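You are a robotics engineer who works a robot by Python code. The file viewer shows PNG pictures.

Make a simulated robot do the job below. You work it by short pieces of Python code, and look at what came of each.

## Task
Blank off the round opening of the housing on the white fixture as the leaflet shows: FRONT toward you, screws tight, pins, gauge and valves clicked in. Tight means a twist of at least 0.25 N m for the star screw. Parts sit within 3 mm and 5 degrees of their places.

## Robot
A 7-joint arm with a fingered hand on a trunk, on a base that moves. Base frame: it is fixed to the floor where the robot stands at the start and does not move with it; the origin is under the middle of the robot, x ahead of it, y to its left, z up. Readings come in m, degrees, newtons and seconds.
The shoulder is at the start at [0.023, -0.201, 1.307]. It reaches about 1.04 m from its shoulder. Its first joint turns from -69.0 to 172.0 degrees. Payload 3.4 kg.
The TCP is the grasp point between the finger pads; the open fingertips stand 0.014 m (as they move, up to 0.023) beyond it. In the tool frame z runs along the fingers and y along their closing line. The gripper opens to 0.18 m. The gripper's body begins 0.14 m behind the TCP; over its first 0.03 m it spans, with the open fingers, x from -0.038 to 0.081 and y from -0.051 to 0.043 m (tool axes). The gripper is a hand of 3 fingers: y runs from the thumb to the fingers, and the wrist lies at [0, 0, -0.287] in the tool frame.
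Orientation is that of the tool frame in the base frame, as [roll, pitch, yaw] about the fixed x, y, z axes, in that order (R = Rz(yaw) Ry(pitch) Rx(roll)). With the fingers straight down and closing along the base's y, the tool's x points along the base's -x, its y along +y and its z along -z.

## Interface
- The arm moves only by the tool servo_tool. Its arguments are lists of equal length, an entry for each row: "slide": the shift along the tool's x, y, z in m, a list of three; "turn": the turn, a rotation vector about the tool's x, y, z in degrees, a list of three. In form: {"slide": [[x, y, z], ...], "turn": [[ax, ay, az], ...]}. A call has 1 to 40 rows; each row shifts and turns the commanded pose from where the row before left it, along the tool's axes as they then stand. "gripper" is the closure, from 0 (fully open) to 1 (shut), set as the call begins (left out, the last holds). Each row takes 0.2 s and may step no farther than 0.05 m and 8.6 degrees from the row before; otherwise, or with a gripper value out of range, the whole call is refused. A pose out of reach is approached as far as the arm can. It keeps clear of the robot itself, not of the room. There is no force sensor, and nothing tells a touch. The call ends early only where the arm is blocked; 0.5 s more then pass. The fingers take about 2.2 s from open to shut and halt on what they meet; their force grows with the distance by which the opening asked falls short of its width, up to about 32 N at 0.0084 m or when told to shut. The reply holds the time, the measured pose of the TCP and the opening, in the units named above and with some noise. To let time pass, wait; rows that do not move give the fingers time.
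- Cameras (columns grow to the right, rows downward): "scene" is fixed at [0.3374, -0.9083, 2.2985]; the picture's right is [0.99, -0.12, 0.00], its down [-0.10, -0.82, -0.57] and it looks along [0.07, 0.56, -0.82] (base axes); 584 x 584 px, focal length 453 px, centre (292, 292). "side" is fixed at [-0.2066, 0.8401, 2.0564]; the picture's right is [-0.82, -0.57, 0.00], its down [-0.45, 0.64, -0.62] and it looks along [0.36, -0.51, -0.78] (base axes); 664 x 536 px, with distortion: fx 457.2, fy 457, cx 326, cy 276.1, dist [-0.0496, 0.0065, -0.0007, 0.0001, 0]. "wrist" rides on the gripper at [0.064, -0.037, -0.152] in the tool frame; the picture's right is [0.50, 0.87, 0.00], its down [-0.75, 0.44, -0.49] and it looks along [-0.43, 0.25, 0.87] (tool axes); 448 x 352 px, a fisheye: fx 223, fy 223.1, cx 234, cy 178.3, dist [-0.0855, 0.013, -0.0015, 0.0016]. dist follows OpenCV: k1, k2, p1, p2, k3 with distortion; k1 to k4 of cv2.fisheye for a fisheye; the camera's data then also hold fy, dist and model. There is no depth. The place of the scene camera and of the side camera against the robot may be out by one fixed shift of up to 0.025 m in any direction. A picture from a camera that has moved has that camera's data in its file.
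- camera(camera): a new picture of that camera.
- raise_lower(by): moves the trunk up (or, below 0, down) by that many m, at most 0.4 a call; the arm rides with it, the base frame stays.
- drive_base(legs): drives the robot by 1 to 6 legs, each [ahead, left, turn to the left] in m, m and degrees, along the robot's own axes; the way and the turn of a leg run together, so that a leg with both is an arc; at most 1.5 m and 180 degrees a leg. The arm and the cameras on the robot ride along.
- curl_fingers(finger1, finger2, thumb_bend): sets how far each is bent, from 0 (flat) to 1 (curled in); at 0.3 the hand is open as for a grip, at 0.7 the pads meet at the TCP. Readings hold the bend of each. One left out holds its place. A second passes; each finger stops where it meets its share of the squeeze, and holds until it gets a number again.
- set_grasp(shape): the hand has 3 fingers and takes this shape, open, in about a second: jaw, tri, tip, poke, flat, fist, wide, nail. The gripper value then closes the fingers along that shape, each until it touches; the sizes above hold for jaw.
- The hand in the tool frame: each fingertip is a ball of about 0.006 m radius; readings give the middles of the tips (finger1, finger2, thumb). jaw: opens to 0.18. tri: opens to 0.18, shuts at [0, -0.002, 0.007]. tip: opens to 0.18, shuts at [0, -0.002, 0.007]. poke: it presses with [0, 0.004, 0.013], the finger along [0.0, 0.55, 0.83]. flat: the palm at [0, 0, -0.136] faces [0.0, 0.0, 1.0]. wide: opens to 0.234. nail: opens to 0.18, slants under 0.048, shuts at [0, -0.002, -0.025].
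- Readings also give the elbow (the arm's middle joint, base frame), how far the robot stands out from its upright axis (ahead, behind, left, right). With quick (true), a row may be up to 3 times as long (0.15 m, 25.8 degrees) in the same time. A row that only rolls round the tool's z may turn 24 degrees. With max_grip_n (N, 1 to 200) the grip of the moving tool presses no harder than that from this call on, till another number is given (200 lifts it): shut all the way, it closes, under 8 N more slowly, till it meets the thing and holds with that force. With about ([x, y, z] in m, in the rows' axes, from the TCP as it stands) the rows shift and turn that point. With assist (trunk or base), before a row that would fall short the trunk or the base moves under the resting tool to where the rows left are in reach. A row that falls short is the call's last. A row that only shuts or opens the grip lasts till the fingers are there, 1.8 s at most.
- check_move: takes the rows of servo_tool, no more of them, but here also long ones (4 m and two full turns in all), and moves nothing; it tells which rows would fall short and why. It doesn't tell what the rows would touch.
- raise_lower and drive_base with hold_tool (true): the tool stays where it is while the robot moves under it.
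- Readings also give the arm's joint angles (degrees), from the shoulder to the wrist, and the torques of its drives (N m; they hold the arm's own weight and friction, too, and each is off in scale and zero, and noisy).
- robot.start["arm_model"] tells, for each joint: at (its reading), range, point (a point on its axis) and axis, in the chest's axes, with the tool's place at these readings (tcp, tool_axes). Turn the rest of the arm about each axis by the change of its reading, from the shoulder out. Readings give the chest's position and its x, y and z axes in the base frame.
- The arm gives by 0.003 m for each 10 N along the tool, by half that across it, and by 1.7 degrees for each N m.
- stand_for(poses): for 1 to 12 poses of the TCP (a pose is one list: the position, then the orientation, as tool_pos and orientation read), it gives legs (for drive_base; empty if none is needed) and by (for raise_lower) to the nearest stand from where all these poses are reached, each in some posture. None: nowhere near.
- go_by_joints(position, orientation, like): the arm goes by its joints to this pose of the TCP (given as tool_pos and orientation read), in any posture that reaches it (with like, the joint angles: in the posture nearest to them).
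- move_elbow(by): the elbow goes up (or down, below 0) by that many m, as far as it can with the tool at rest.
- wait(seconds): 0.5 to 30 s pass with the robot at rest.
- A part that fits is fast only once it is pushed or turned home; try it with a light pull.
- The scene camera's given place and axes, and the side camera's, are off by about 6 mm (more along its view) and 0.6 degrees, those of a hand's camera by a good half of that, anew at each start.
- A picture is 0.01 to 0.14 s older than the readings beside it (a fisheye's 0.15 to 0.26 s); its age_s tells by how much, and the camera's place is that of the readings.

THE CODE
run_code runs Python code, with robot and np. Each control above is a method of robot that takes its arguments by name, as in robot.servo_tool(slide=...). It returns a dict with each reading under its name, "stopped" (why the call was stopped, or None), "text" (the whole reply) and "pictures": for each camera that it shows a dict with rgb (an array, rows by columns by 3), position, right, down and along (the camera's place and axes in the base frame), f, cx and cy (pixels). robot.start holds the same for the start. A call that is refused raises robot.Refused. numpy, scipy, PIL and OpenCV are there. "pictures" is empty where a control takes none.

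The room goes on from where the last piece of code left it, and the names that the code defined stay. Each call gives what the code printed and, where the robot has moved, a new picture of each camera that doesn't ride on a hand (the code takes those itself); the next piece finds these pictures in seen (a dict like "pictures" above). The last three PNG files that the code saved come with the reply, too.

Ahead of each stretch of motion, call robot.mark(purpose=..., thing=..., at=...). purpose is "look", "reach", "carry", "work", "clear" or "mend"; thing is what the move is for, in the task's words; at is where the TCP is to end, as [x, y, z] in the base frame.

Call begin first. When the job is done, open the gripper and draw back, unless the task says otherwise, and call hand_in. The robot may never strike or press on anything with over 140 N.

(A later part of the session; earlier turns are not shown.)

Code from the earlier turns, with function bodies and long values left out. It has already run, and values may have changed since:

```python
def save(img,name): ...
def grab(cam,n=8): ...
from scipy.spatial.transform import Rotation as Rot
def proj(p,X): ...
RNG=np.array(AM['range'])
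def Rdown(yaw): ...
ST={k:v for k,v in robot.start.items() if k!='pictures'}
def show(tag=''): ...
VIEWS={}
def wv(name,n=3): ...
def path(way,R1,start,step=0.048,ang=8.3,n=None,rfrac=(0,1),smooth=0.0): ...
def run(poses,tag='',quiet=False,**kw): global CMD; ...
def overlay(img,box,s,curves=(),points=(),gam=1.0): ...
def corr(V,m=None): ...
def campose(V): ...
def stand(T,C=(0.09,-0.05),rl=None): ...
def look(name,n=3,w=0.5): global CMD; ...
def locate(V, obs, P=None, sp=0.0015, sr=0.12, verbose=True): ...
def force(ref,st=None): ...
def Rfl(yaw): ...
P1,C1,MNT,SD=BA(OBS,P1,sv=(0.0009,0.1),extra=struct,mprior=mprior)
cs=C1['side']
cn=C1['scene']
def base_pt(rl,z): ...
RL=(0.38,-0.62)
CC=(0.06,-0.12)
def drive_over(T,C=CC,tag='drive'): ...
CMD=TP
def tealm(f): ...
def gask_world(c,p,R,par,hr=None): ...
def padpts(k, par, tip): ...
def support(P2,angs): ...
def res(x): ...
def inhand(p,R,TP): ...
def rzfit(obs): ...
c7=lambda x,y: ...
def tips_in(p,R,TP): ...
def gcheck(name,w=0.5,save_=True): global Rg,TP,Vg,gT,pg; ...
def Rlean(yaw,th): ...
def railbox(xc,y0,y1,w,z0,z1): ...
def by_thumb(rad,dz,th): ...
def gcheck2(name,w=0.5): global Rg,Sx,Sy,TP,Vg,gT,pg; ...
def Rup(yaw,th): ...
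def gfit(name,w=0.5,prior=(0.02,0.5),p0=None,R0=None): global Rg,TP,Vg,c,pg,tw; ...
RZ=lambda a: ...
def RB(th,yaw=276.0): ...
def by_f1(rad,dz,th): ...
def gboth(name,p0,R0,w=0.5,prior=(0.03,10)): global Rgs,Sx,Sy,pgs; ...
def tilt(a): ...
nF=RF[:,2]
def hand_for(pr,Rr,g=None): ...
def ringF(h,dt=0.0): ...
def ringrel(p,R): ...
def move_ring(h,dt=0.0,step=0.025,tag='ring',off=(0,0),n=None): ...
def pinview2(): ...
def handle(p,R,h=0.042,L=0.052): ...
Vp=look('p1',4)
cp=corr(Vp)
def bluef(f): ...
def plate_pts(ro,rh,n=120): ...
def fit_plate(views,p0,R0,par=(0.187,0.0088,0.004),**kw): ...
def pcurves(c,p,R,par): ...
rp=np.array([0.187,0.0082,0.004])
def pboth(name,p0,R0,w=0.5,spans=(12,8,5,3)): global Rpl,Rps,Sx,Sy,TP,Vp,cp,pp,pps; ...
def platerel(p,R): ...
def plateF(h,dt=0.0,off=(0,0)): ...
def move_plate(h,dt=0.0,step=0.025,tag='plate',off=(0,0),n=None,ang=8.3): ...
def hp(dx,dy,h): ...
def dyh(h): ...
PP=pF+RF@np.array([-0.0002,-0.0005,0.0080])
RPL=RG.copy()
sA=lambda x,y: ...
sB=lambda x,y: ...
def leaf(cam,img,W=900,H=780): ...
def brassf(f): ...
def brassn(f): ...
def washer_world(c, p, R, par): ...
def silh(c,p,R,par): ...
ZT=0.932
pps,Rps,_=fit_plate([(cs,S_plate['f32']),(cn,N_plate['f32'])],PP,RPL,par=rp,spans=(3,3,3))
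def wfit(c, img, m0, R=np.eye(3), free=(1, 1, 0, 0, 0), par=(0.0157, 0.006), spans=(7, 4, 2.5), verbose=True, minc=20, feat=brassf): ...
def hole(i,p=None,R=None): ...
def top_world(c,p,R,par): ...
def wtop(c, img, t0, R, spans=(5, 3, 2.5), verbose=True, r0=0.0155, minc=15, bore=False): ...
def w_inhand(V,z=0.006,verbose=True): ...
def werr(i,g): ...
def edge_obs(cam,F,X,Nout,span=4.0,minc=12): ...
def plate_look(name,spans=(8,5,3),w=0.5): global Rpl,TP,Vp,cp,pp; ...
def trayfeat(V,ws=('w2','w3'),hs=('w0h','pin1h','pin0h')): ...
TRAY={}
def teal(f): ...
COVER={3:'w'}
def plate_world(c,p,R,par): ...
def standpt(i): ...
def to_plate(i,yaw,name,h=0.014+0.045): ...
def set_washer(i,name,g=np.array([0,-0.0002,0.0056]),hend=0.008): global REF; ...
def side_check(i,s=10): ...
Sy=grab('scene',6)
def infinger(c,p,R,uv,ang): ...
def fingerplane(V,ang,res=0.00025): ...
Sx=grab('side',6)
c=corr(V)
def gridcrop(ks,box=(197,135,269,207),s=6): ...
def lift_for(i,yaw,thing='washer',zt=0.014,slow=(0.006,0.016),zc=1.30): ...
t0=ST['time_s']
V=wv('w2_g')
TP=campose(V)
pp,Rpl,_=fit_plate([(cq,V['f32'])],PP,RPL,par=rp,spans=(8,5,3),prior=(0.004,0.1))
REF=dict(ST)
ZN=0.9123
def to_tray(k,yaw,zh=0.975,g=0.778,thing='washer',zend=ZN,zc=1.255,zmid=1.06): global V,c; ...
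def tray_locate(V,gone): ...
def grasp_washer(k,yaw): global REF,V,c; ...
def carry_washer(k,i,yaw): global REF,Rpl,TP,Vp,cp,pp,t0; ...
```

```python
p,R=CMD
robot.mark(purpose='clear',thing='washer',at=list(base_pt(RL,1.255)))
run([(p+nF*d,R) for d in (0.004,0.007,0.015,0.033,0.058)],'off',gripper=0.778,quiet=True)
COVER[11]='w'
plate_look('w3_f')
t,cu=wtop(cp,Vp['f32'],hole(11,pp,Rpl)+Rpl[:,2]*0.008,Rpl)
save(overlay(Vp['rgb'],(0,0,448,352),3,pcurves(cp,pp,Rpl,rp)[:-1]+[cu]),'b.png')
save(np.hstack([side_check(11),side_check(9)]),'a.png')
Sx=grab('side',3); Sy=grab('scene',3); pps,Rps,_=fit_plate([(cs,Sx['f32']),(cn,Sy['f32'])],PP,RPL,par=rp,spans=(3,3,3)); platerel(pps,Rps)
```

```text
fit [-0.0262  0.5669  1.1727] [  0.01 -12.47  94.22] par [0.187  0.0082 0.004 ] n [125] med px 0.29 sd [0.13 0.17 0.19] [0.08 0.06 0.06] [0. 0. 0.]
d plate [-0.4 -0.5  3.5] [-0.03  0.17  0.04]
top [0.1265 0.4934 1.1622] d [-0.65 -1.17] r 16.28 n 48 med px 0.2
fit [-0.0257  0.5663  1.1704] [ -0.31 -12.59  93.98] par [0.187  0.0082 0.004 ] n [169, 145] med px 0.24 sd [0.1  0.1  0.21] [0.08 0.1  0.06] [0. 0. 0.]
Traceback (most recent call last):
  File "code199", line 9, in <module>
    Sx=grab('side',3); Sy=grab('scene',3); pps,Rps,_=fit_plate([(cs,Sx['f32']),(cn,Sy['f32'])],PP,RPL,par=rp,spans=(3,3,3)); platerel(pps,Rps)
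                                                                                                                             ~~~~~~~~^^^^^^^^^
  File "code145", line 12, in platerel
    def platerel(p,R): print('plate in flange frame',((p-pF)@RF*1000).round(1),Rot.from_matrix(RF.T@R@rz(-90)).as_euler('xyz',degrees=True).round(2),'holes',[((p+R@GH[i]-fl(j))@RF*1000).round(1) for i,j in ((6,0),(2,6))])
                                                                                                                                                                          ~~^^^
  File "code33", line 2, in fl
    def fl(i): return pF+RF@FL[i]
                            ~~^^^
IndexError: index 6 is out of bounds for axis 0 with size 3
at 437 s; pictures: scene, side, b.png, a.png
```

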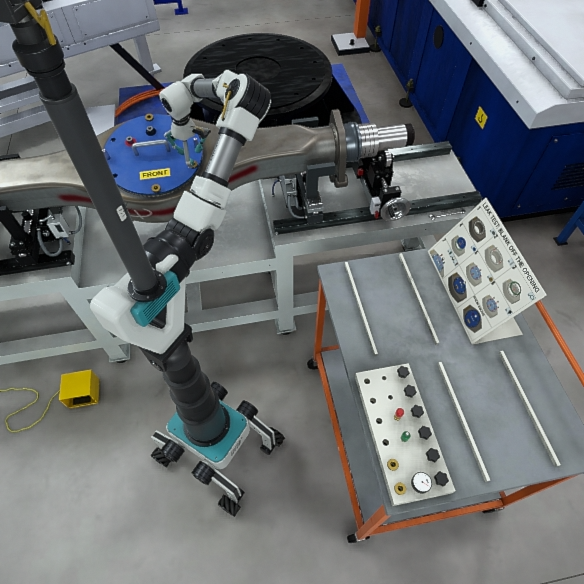

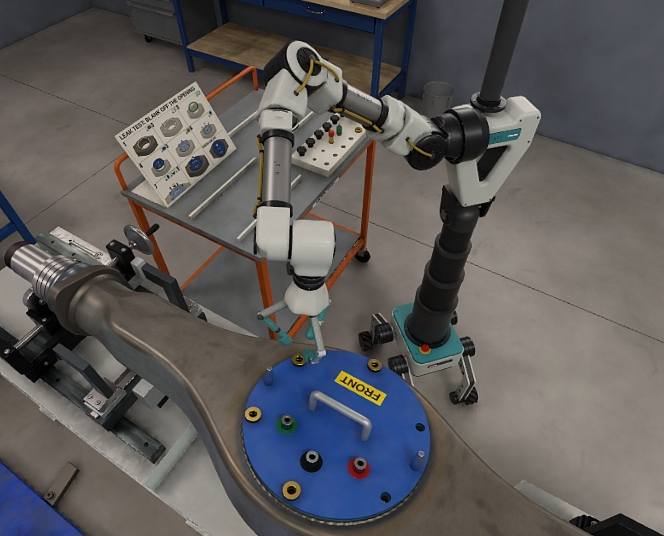

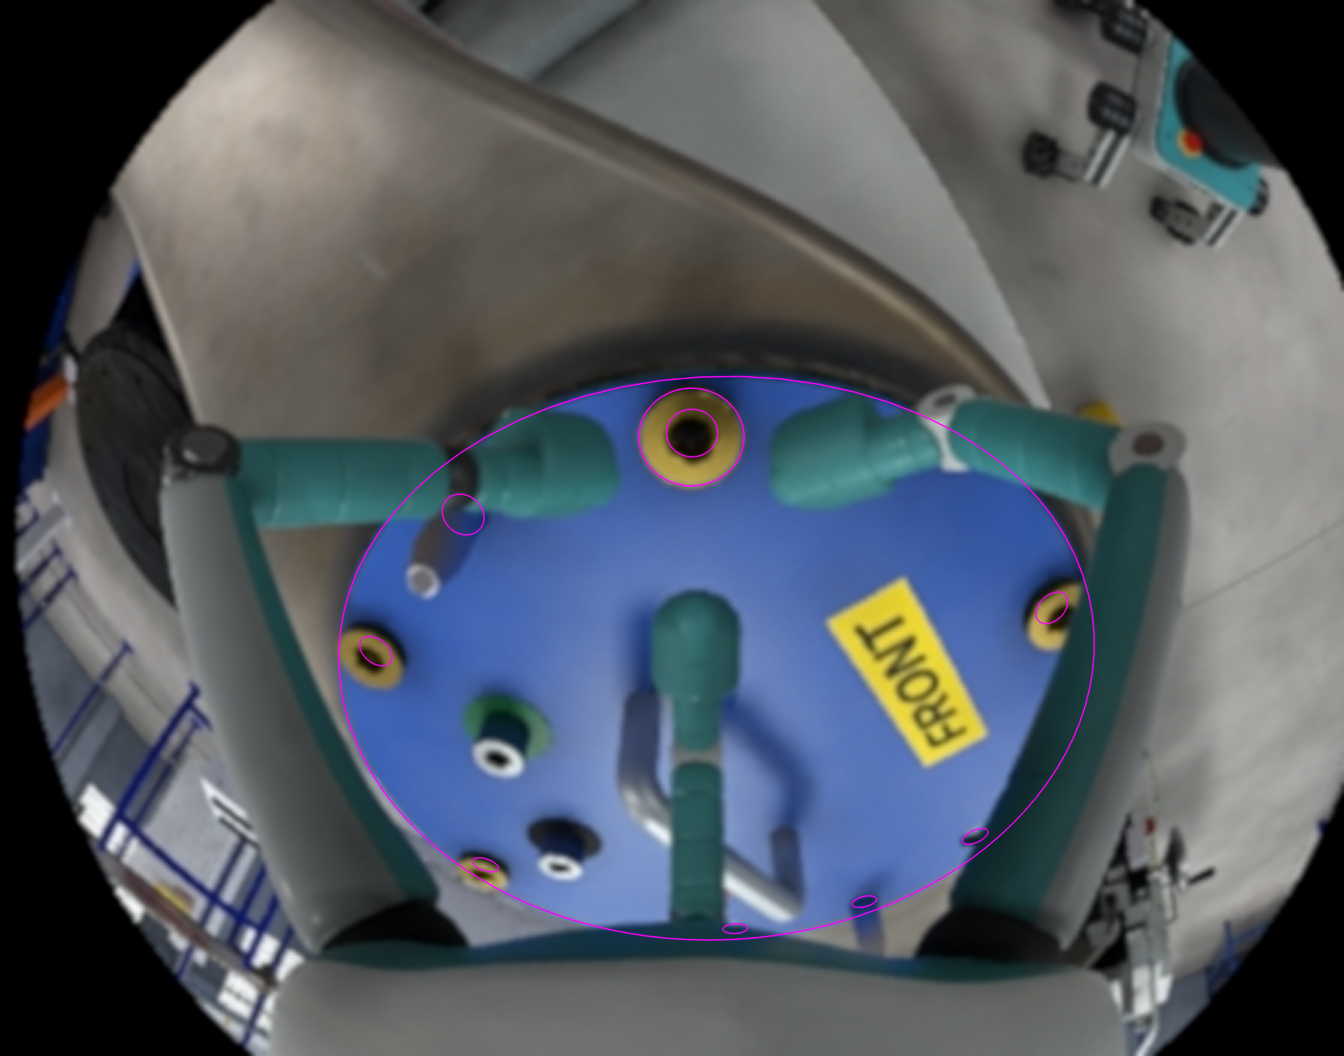

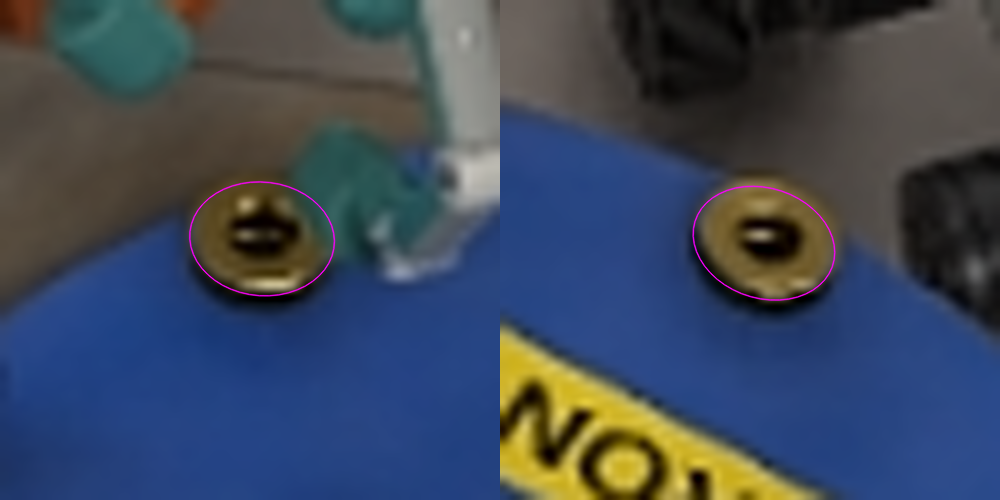

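```python
FLP=np.diag([1.,-1,-1]); FL=np.array([[0.1683*np.cos(np.radians(30*i)),0.1683*np.sin(np.radians(30*i)),0] for i in range(12)])
def w_inhand(V,z=0.006,verbose=True):
    c=corr(V); p,R=campose(V); f=wtop(c,V['f32'],p+R@[0,0,z],R@FLP,verbose=False)
    if f is None: return np.array([0,0,z]),np.zeros((2,2))
    g=(f[0]-p)@R
    if verbose: print('  top in hand',(g*1000).round(2),'tips mean',(np.mean(V['st']['fingertips'],0)*1000).round(1))
    return g,f[1]
platerel(pps,Rps)
ZN=0.9128
to_tray('w4',274)
save(overlay(V['rgb'],(0,0,448,352),3),'b.png'); show()
```

```text
plate in flange frame [-0.2 -1.3  9.5] [-0.05 -0.41 -0.19] holes [array([-0.2, -1.9, 10.7]), array([-0.2, -0.7,  8.3])]
[drive] t=445.2 stop=None pos=[0.6523, -0.6219, 1.2549] ori=[-179.9, -0.2, -86.9] w=0.0404 base=[0.0942, -0.1522, 18.2]
    q=[9.3, 117.7, -19.5, 81.5, -62.1, 85.7, -1.2] tau=[6.58, 18.72, 6.98, -3.29, 0.49, 0.12, 0.21] chestz=1.3862
    tips=[[0.023, 0.0127, -0.0256], [-0.0233, 0.0126, -0.0254], [-0.0003, -0.0266, -0.0253]] bend=[0.66, 0.66, 0.48]
[] t=448.3 stop=None pos=[0.6636, -0.6148, 0.9758] ori=[-179.9, -0.1, -85.8] w=0.0404 base=[0.0942, -0.1522, 18.3]
    q=[-8.6, 91.9, -12.0, 81.2, -85.2, 69.7, 4.7] tau=[7.95, 19.31, 7.16, -0.07, 0.4, 0.11, 0.17] chestz=1.3862
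    tips=[[0.023, 0.0127, -0.0256], [-0.0233, 0.0126, -0.0254], [-0.0003, -0.0266, -0.0253]] bend=[0.66, 0.66, 0.48]
at 448 s; pictures: scene, side, b.png
```

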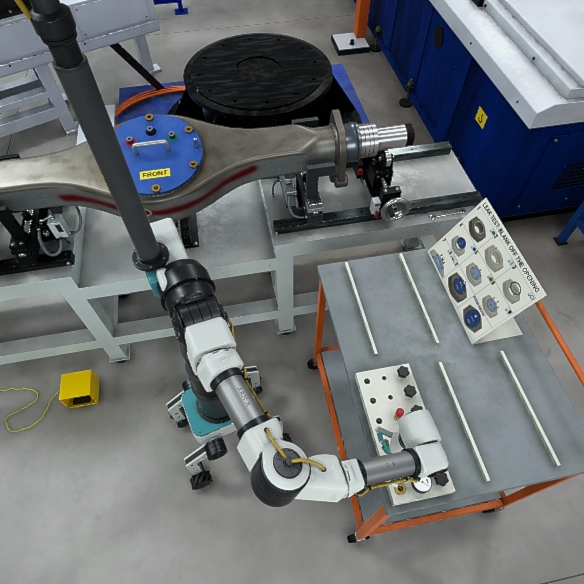

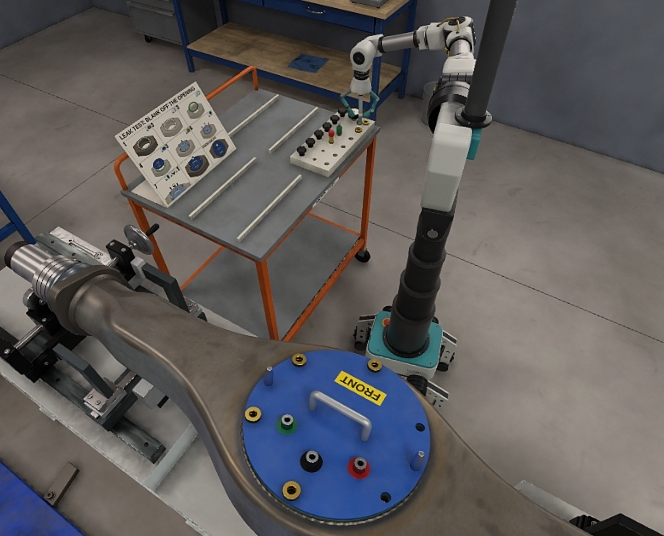

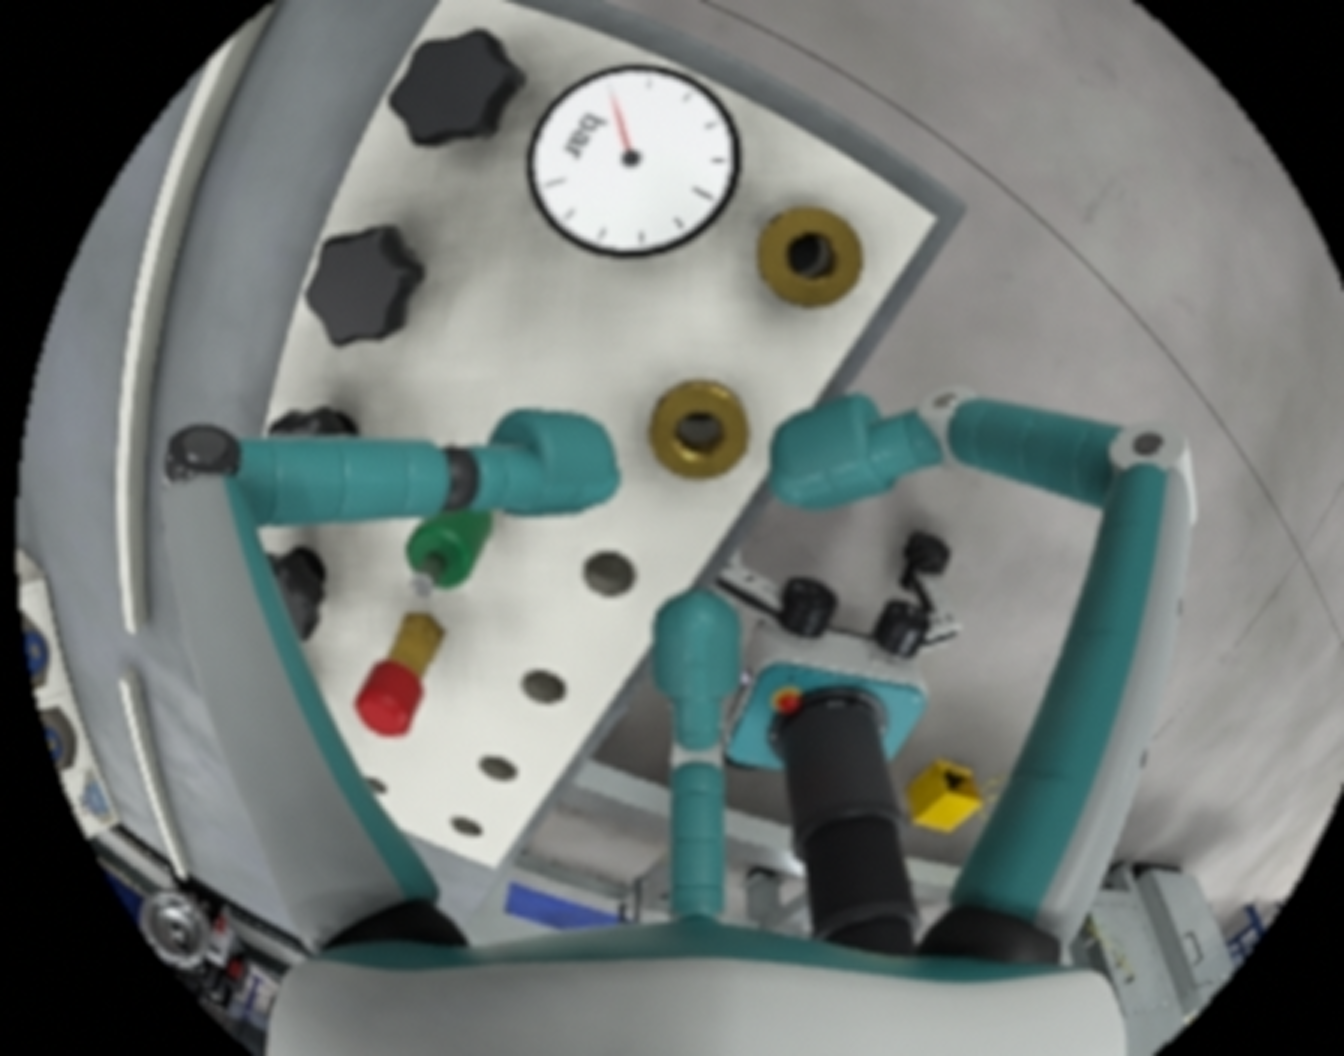

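```python
grasp_washer('w4',274)
save(gridcrop(['w3_c','w4_c']),'a.png'); print(ST['elbow'],ST['joint angles']); print(RNG)
```

```text
top [ 0.6636 -0.6146  0.9395] d [0.08 0.06] r 15.87 n 48 med px 0.17
['w4', 'w5', 'w0h', 'w1h', 'w2h', 'w3h']
locate: d [ 0.19  0.13 -0.2 ] [-0.09 -0.01 -0.01] sd [0.12 0.14 0.35] err [0.25 0.14 0.04 0.11 0.02 0.12] -> tool [ 0.6639 -0.6131  0.975 ] [179.98  -0.1  -85.85]
z [0.6624, -0.6135, 0.9143] F [ 0.64 -0.39  0.86]
0.0292 [[0.0168, 0.0099, -0.0246], [-0.0166, 0.0092, -0.0255], [-0.0001, -0.0215, -0.0258]] [ 0.1  -0.98 -0.04]
['w4', 'w5', 'w1h', 'w2h', 'w3h']
locate: d [-0.25  0.7  -0.11] [-0.06 -0.01  0.03] sd [0.11 0.11 0.23] err [0.49 0.12 0.19 0.06 0.32] -> tool [ 0.6632 -0.6142  0.9135] [179.88   0.02 -86.31]
  top in hand [  0.2   -0.81 -26.03] tips mean [  0.   -0.8 -25.3]
[0.3284, -0.6826, 1.3144] [-2.4, 80.4, -12.9, 77.1, -96.6, 72.9, 3.8]
[[ -66.  170.]
 [ -23.  147.]
 [-147.  147.]
 [   2.  144.]
 [-164.  164.]
 [-115.  115.]
 [-172.  172.]]
at 452 s; pictures: scene, side, a.png
```

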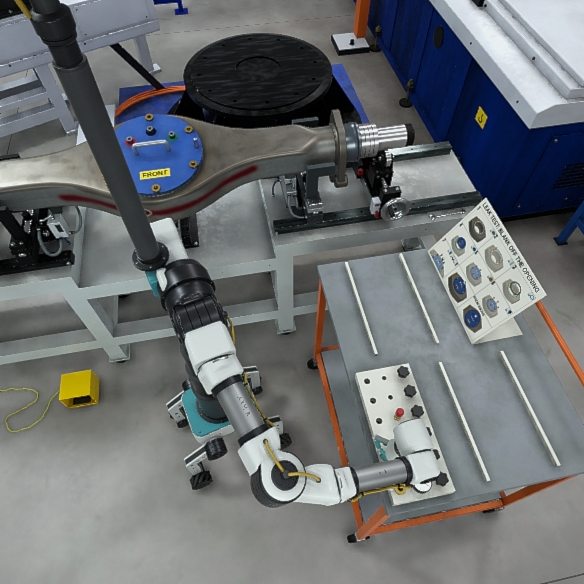

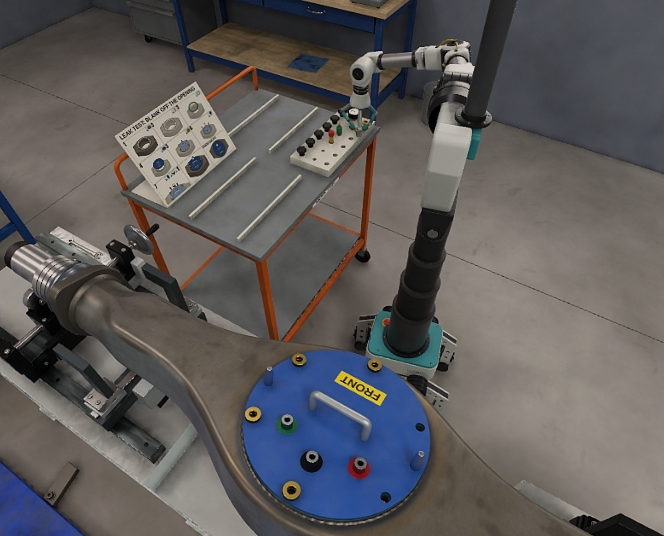

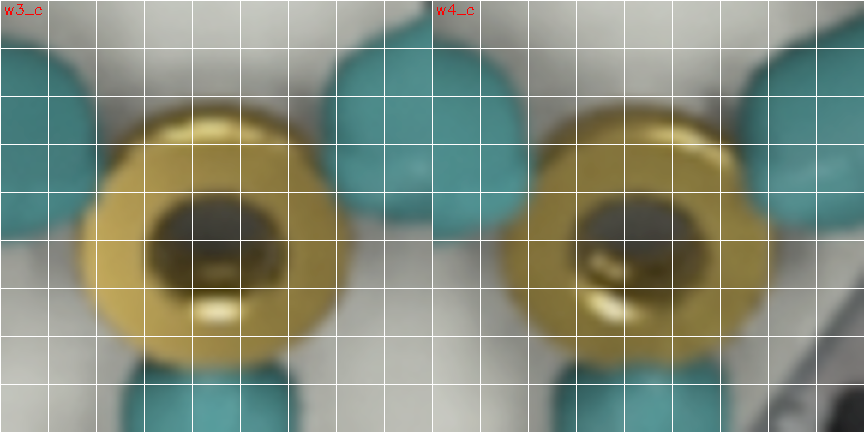

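```python
def carry_washer(k,i,yaw,hend=0.0045):
    global t0,REF,Vp,cp,TP,pp,Rpl
    t0=ST['time_s']
    lift_for(i,yaw,zt=-0.014,zc=1.25,slow=(0.007,0.018))
    drive_over(standpt(i))
    Vp=look(k+'_d',n=1); cp=corr(Vp); TP=campose(Vp)
    pp,Rpl,_=fit_plate([(cp,Vp['f32'])],PP,RPL,par=rp,spans=(7,4,3),prior=(0.004,0.1))
    d=pp-PP; print('d plate',(d*1000).round(1),'t',ST['time_s']-t0,ST['grip_width'],ST['elbow'])
    if np.linalg.norm(d)>0.006 or ST['grip_width']<0.026: print('CHECK'); return False
    g=np.r_[np.mean(ST['fingertips'],0)[:2]*0.5,-0.0258]
    Ht=hole(i,pp,Rpl); nn=Rpl[:,2]; Rt=Rot.align_vectors([-nn],[Rfl(yaw)[:,2]])[0].as_matrix()@Rfl(yaw)
    tgt=Ht+nn*(0.008+hend)-Rt@g
    ps=path([tgt+nn*0.05,tgt+nn*0.011],Rt,CMD,step=0.0499,smooth=0.03,rfrac=(0,0.75))+[(tgt+nn*0.003,Rt),(tgt,Rt)]
    run(ps,'set',quiet=True); print('t',ST['time_s']-t0,ST['grip_width'],ST['fingertips'],'dz meas-cmd',(np.array(ST['tool_pos'])-tgt)@nn)
    plate_look(k+'_e'); g2,cu=w_inhand(Vp,z=-0.0258); werr(i,g2)
    f=wtop(cp,Vp['f32'],hole(i,pp,Rpl)+Rpl[:,2]*0.008,Rpl)
    save(gridcrop([k+'_c',k+'_d',k+'_e']),'a.png'); save(side_check(i,14),'c.png')
    return True
carry_washer('w4',7,330)
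```

```text
[drive] t=462.8 stop=None pos=[-0.13, 0.4707, 1.2511] ori=[179.9, 0.1, -31.9] w=0.0287 base=[0.1012, -0.2175, 167.7]
    q=[4.9, 126.2, -28.2, 83.6, -50.5, 75.9, 87.5] tau=[7.6, 17.95, 5.61, -4.49, 0.52, 0.06, 0.2] chestz=1.3892
    tips=[[0.0166, 0.0096, -0.025], [-0.017, 0.0098, -0.0243], [0.0002, -0.0213, -0.025]] bend=[0.7, 0.7, 0.48]
fit [-0.0258  0.5671  1.1705] [  0.05 -12.56  94.1 ] par [0.187  0.0082 0.004 ] n [82] med px 0.16 sd [0.19 0.22 0.26] [0.11 0.09 0.07] [0. 0. 0.]
d plate [ 0.1 -0.2  1.3] t 11.699999999999989 0.0287 [0.1828, 0.2966, 1.6083]
t 13.5 0.0275 [[0.0157, 0.0099, -0.0266], [-0.0158, 0.0076, -0.0261], [0.0006, -0.0183, -0.0265]] dz meas-cmd 0.0026284178399031584
fit [-0.0248  0.5673  1.1714] [  0.15 -12.43  94.06] par [0.187  0.0082 0.004 ] n [41] med px 0.11 sd [0.32 0.4  0.43] [0.2  0.14 0.15] [0. 0. 0.]
d plate [ 1.  -0.   2.2] [ 0.07  0.21 -0.12]
  top in hand [  3.97  -1.48 -25.8 ] tips mean [ -1.4  -0.2 -26.6]
washer top vs hole (plate axes, mm) [-0.49 -2.77 13.49] tilt [-0.01  0.03]
top [-0.1641  0.4729  1.1614] d [-0.34 -0.15] r 16.27 n 21 med px 0.11
at 467 s; pictures: scene, side, a.png, c.png
```

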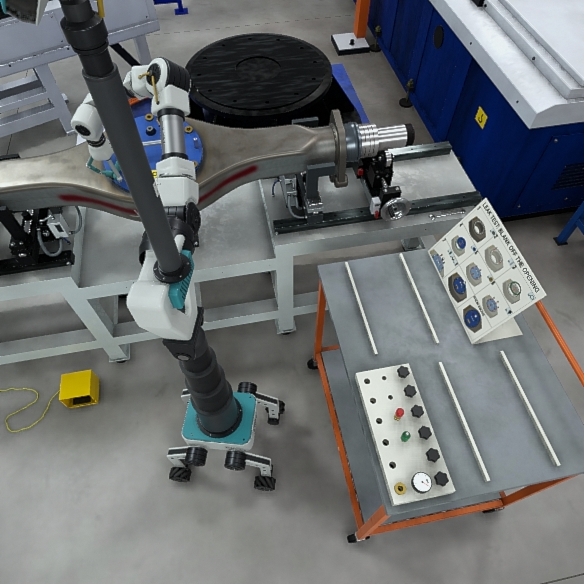

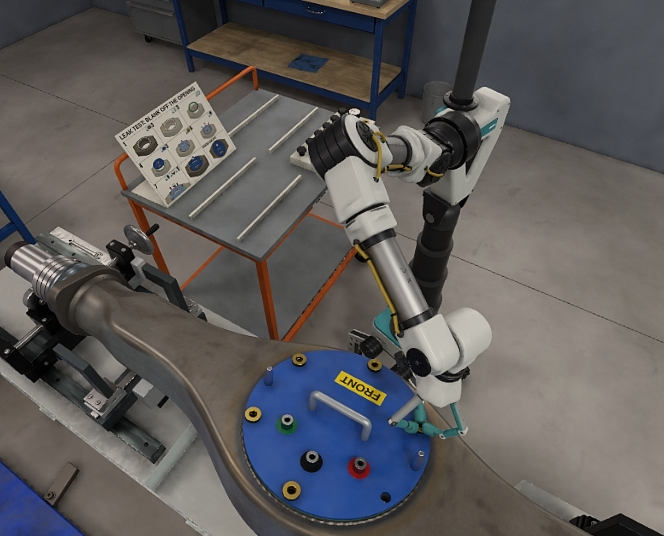

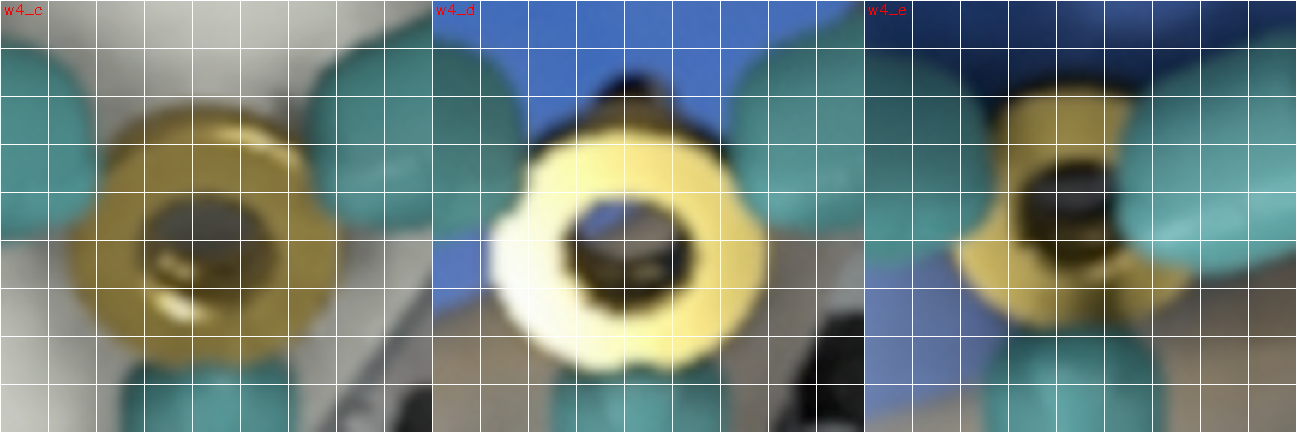

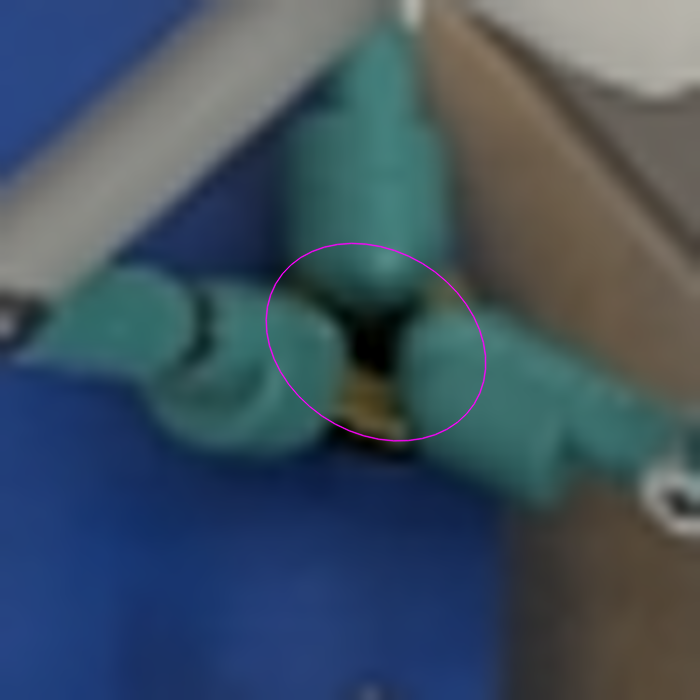

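```python
p,R=CMD
robot.mark(purpose='clear',thing='washer',at=list(p+nF*0.055))
run([(p+nF*d,R) for d in (0.004,0.012,0.03,0.055)],'off',gripper=0.778,quiet=True)
COVER[7]='w'
to_tray('w5',214)
save(overlay(V['rgb'],(0,0,448,352),3),'b.png'); show()
save(np.hstack([side_check(7),side_check(11)]),'a.png')
```

```text
[drive] t=477.6 stop=None pos=[0.6738, -0.6705, 1.2533] ori=[-179.9, 0.0, -145.3] w=0.0408 base=[0.1347, -0.1851, 16.7]
    q=[5.4, 122.5, -23.0, 82.8, -55.7, 79.8, 53.4] tau=[7.59, 18.57, 5.95, -3.63, 0.38, 0.1, 0.2] chestz=1.3911
    tips=[[0.0232, 0.0123, -0.0252], [-0.0234, 0.0133, -0.0248], [0.0, -0.0268, -0.0254]] bend=[0.66, 0.66, 0.48]
[] t=480.8 stop=None pos=[0.6708, -0.6816, 0.9741] ori=[-180.0, 0.0, -145.9] w=0.0408 base=[0.1347, -0.1851, 16.7]
    q=[-12.3, 100.2, -20.5, 82.0, -73.8, 59.4, 59.4] tau=[7.72, 19.23, 6.56, -1.32, 0.33, 0.1, 0.19] chestz=1.3905
    tips=[[0.0232, 0.0123, -0.0252], [-0.0234, 0.0133, -0.0248], [0.0, -0.0268, -0.0254]] bend=[0.66, 0.66, 0.48]
at 481 s; pictures: scene, side, b.png, a.png
```

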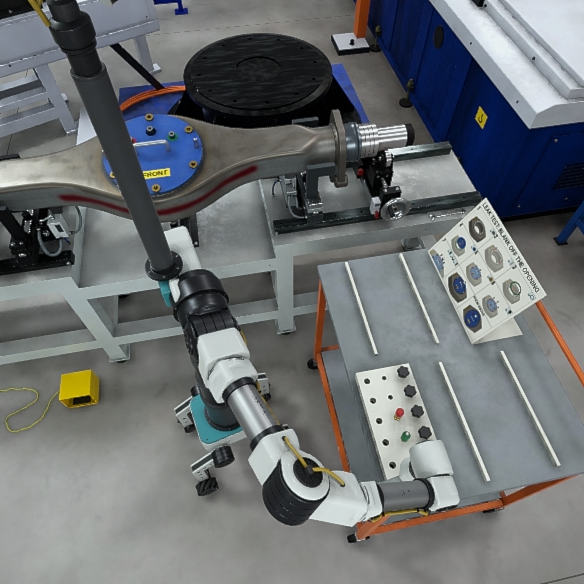

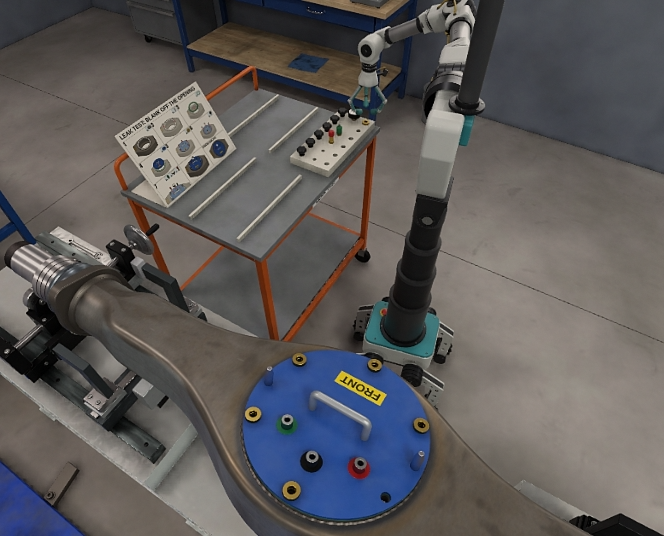

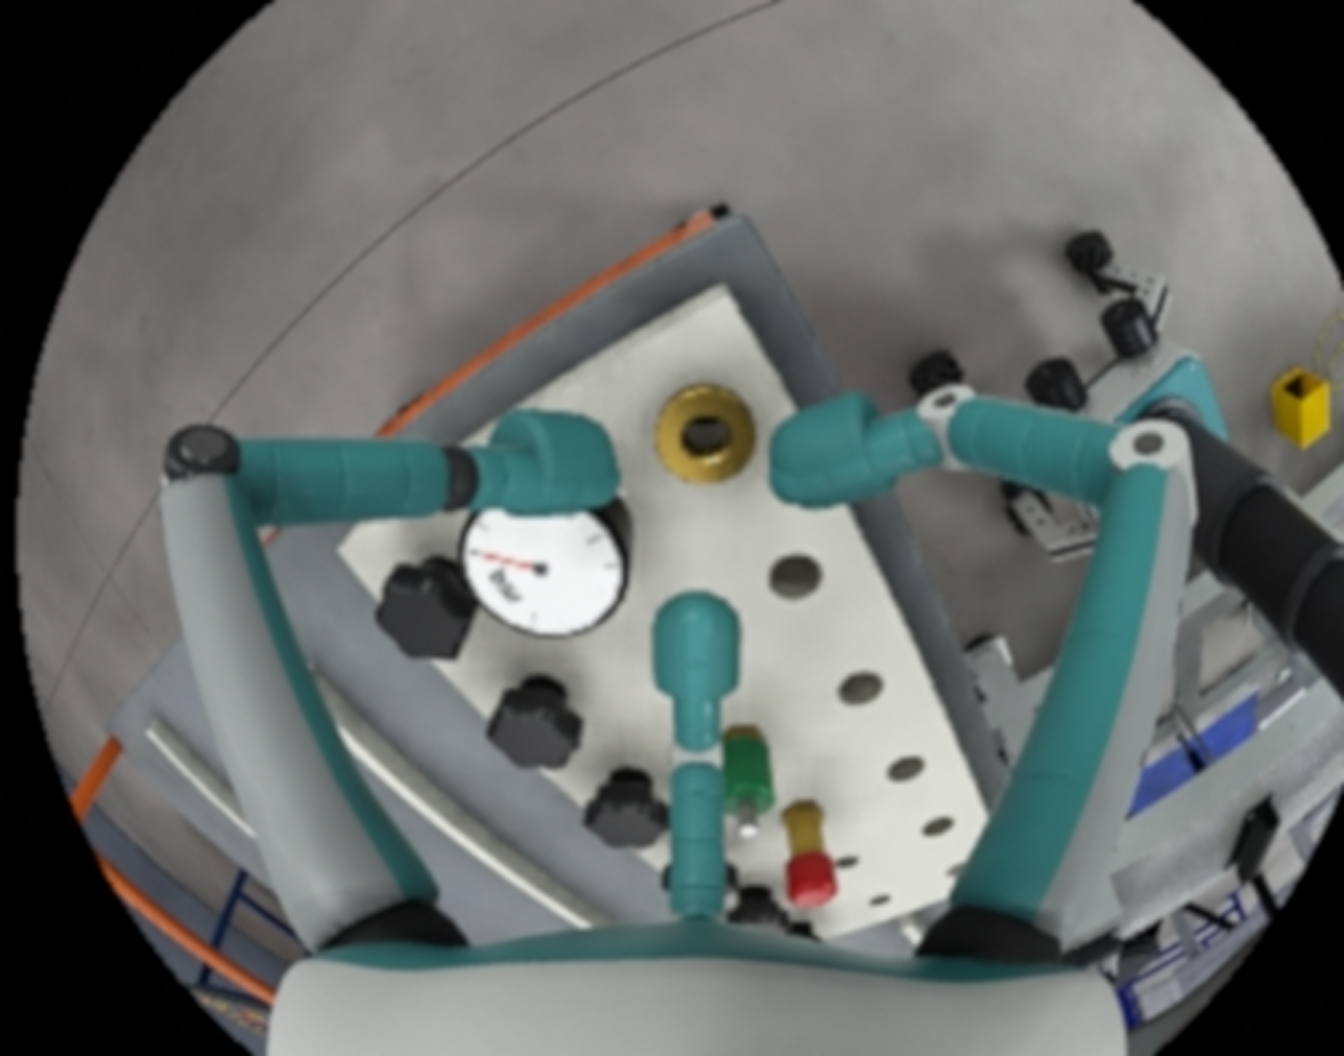

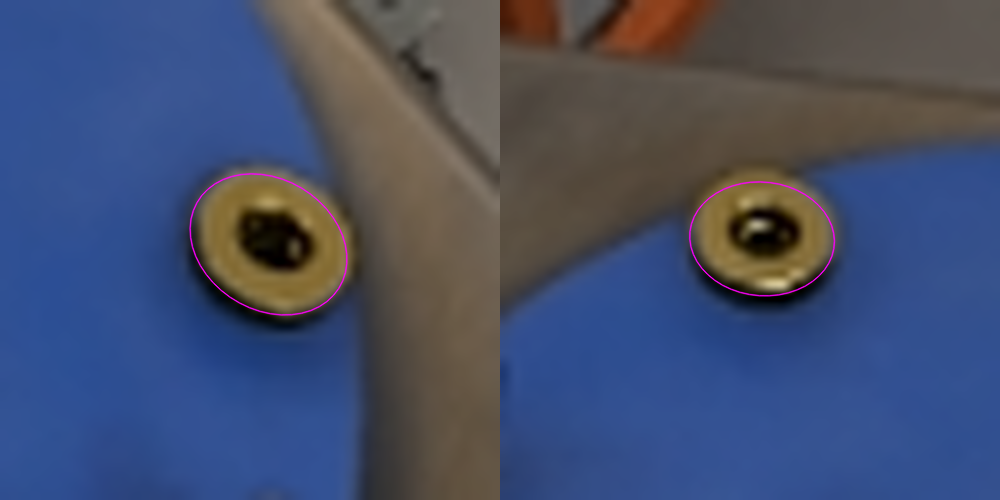

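```python
grasp_washer('w5',214)
save(gridcrop(['w4_c','w5_c']),'a.png'); print(ST['elbow'],ST['joint angles'])
```

```text
top [ 0.6687 -0.679   0.9395] d [0.38 1.43] r 16.02 n 48 med px 0.28
['w5', 'w1h', 'w2h', 'w3h', 'w4h', 'pin0h']
locate: d [-0.01 -0.68 -1.28] [-0.05  0.01  0.  ] sd [0.14 0.24 0.5 ] err [0.04 0.13 0.03 0.15 0.01 0.11] -> tool [ 0.6713 -0.681   0.973 ] [ 179.91   -0.03 -145.78]
z [0.6669, -0.678, 0.9141] F [-0.2  -1.06  0.46]
0.0296 [[0.0171, 0.0095, -0.0245], [-0.018, 0.0101, -0.0245], [-0.0002, -0.0208, -0.0249]] [ 0.08 -1.46 -0.58]
['w5', 'w2h', 'w3h', 'w4h']
locate: d [ 0.07 -1.    1.02] [-0.1   0.    0.17] sd [0.22 0.37 0.53] err [0.35 0.29 0.11 0.83] -> tool [ 0.6678 -0.6802  0.9151] [-179.95    0.11 -146.17]
  top in hand [ -0.47  -0.22 -24.37] tips mean [ -0.4  -0.4 -24.6]
[0.3436, -0.734, 1.3546] [-12.2, 86.6, -12.0, 78.9, -89.0, 65.1, 61.7]
at 484 s; pictures: scene, side, a.png
```

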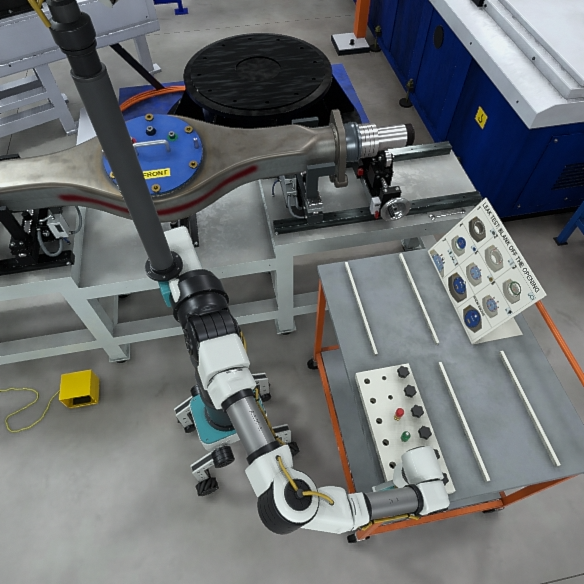

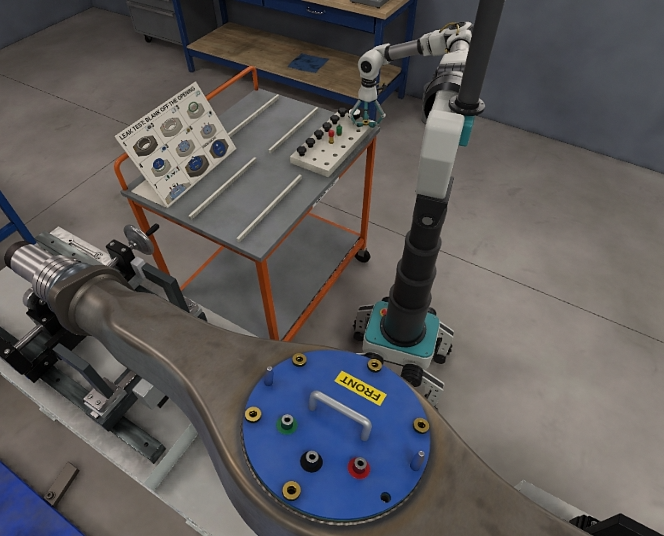

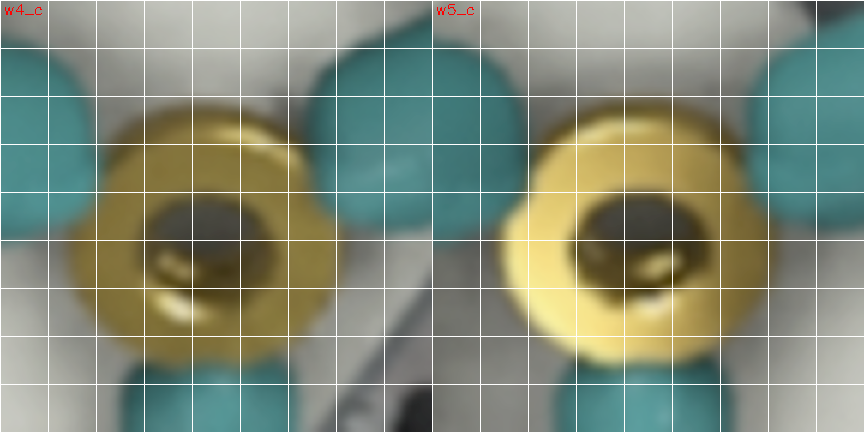

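```python
p,R=CMD
robot.mark(purpose='mend',thing='washer',at=list(p-[0,0,0.002]))
run([(p,R),(p-[0,0,0.0012],R),(p-[0,0,0.0023],R)],'loosen',gripper=0.80,quiet=True); print(force(REF)[:3])
run([CMD]*3,'close',gripper=1.0,max_grip_n=5,quiet=True); print(force(REF)[:3],ST['grip_width'],ST['fingertips'])
VIEWS['w5_c0']=VIEWS['w5_c']; V=wv('w5_c'); _,(pt,_r)=tray_locate(V,5); w_inhand(V,z=pt[2]-ZT-0.0075)
save(gridcrop(['w4_c','w5_c0','w5_c']),'a.png')
```

```text
[ 0.51 -1.16  1.98]
[ 0.97 -2.4   1.92] 0.0288 [[0.017, 0.0102, -0.025], [-0.0185, 0.0105, -0.0246], [0.0005, -0.0207, -0.0262]]
['w5', 'w2h', 'w3h', 'w4h']
locate: d [ 1.06 -0.92  0.81] [-0.09  0.    0.07] sd [0.18 0.35 0.5 ] err [0.24 0.31 0.1  0.68] -> tool [ 0.6679 -0.6809  0.9141] [-179.82    0.22 -146.26]
  top in hand [ -0.72   0.22 -25.36] tips mean [ -0.3   0.  -25.3]
at 487 s; pictures: scene, side, a.png
```

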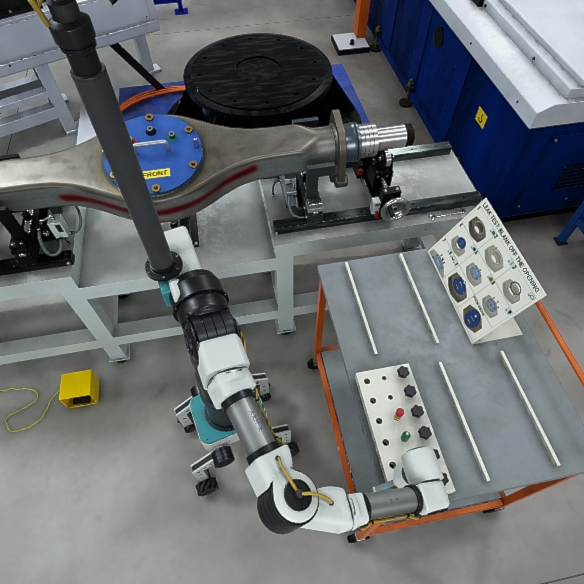

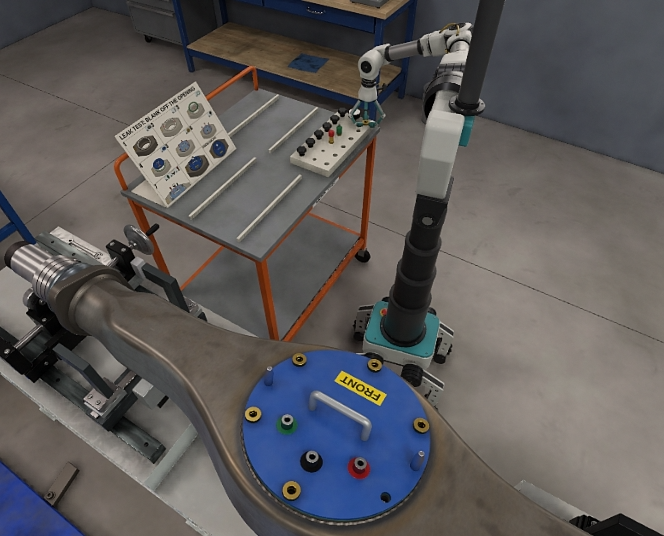

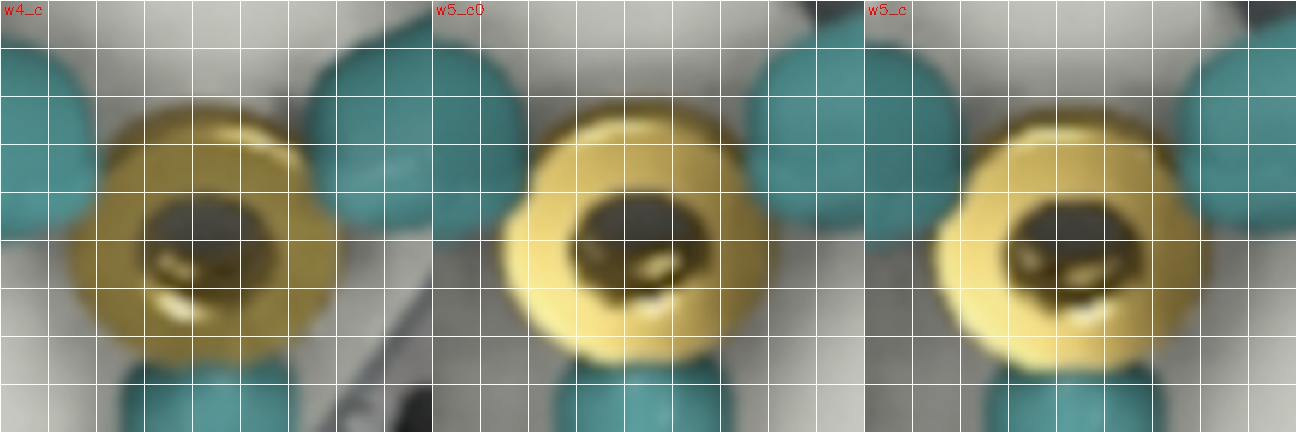

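```python
k,i,yaw='w5',5,332
t0=ST['time_s']
lift_for(i,yaw,zt=-0.014,zc=1.265,slow=(0.007,0.018))
drive_over(standpt(i))
Vp=look(k+'_d',n=1); cp=corr(Vp); TP=campose(Vp)
pp,Rpl,_=fit_plate([(cp,Vp['f32'])],PP,RPL,par=rp,spans=(7,4,3),prior=(0.004,0.1))
d=pp-PP; print('d plate',(d*1000).round(1),'t',ST['time_s']-t0,ST['grip_width'],ST['elbow'])
if np.linalg.norm(d)<0.006 and ST['grip_width']>0.026:
    g=np.r_[np.mean(ST['fingertips'],0)[:2]*0.5,-0.0262]
    Ht=hole(i,pp,Rpl); nn=Rpl[:,2]; Rt=Rot.align_vectors([-nn],[Rfl(yaw)[:,2]])[0].as_matrix()@Rfl(yaw)
    tgt=Ht+nn*(0.008+0.003)-Rt@g
    ps=path([tgt+nn*0.05,tgt+nn*0.012],Rt,CMD,step=0.0499,smooth=0.03,rfrac=(0,0.7))+[(tgt+nn*0.003,Rt),(tgt,Rt)]
    run(ps,'set',quiet=True); dz=(np.array(ST['tool_pos'])-tgt)@nn; print('t',ST['time_s']-t0,ST['grip_width'],ST['fingertips'],'dz meas-cmd',dz)
    Ve=wv('w5_e',1)
    p,R=CMD
    robot.mark(purpose='clear',thing='washer',at=list(p+nF*0.058))
    run([(p+nF*d,R) for d in (0.002,0.005,0.014,0.033,0.058)],'off',gripper=0.778,quiet=True)
    COVER[5]='w'
    plate_look('w5_f'); t,cu=wtop(cp,Vp['f32'],hole(5,pp,Rpl)+Rpl[:,2]*0.008,Rpl)
    save(gridcrop(['w5_c','w5_d','w5_e']),'a.png'); save(side_check(5,14),'c.png')
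save(overlay(Vp['rgb'],(0,0,448,352),3,pcurves(cp,pp,Rpl,rp)[:-1]),'b.png')
```

```text
[drive] t=495.7 stop=None pos=[-0.1561, 0.5948, 1.2651] ori=[-179.9, 0.1, -29.6] w=0.0275 base=[0.0509, -0.0955, 165.3]
    q=[3.2, 128.1, -26.4, 82.8, -48.6, 76.8, 82.6] tau=[7.78, 17.42, 5.67, -4.79, 0.51, 0.06, 0.22] chestz=1.3893
    tips=[[0.0168, 0.009, -0.0233], [-0.0178, 0.0102, -0.0256], [0.0004, -0.0199, -0.0253]] bend=[0.7, 0.7, 0.48]
fit [-0.0253  0.5659  1.1707] [  0.02 -12.57  94.18] par [0.187  0.0082 0.004 ] n [73] med px 0.16 sd [0.21 0.27 0.21] [0.12 0.09 0.07] [0. 0. 0.]
d plate [ 0.5 -1.5  1.5] t 9.699999999999989 0.0275 [0.1465, 0.4058, 1.614]
t 11.300000000000011 0.0269 [[0.0161, 0.0088, -0.0263], [-0.0171, 0.0101, -0.0262], [0.0006, -0.0181, -0.0267]] dz meas-cmd 0.00383895017862546
fit [-0.0249  0.5663  1.1704] [  0.07 -12.46  94.  ] par [0.187  0.0082 0.004 ] n [69] med px 0.26 sd [0.22 0.29 0.26] [0.13 0.09 0.1 ] [0. 0. 0.]
d plate [ 1.  -1.1  1.2] [-0.02  0.17 -0.18]
top [-0.1755  0.6368  1.1966] d [ 0.49 -0.48] r 16.13 n 48 med px 0.1
at 500 s; pictures: scene, side, a.png, c.png, b.png
```

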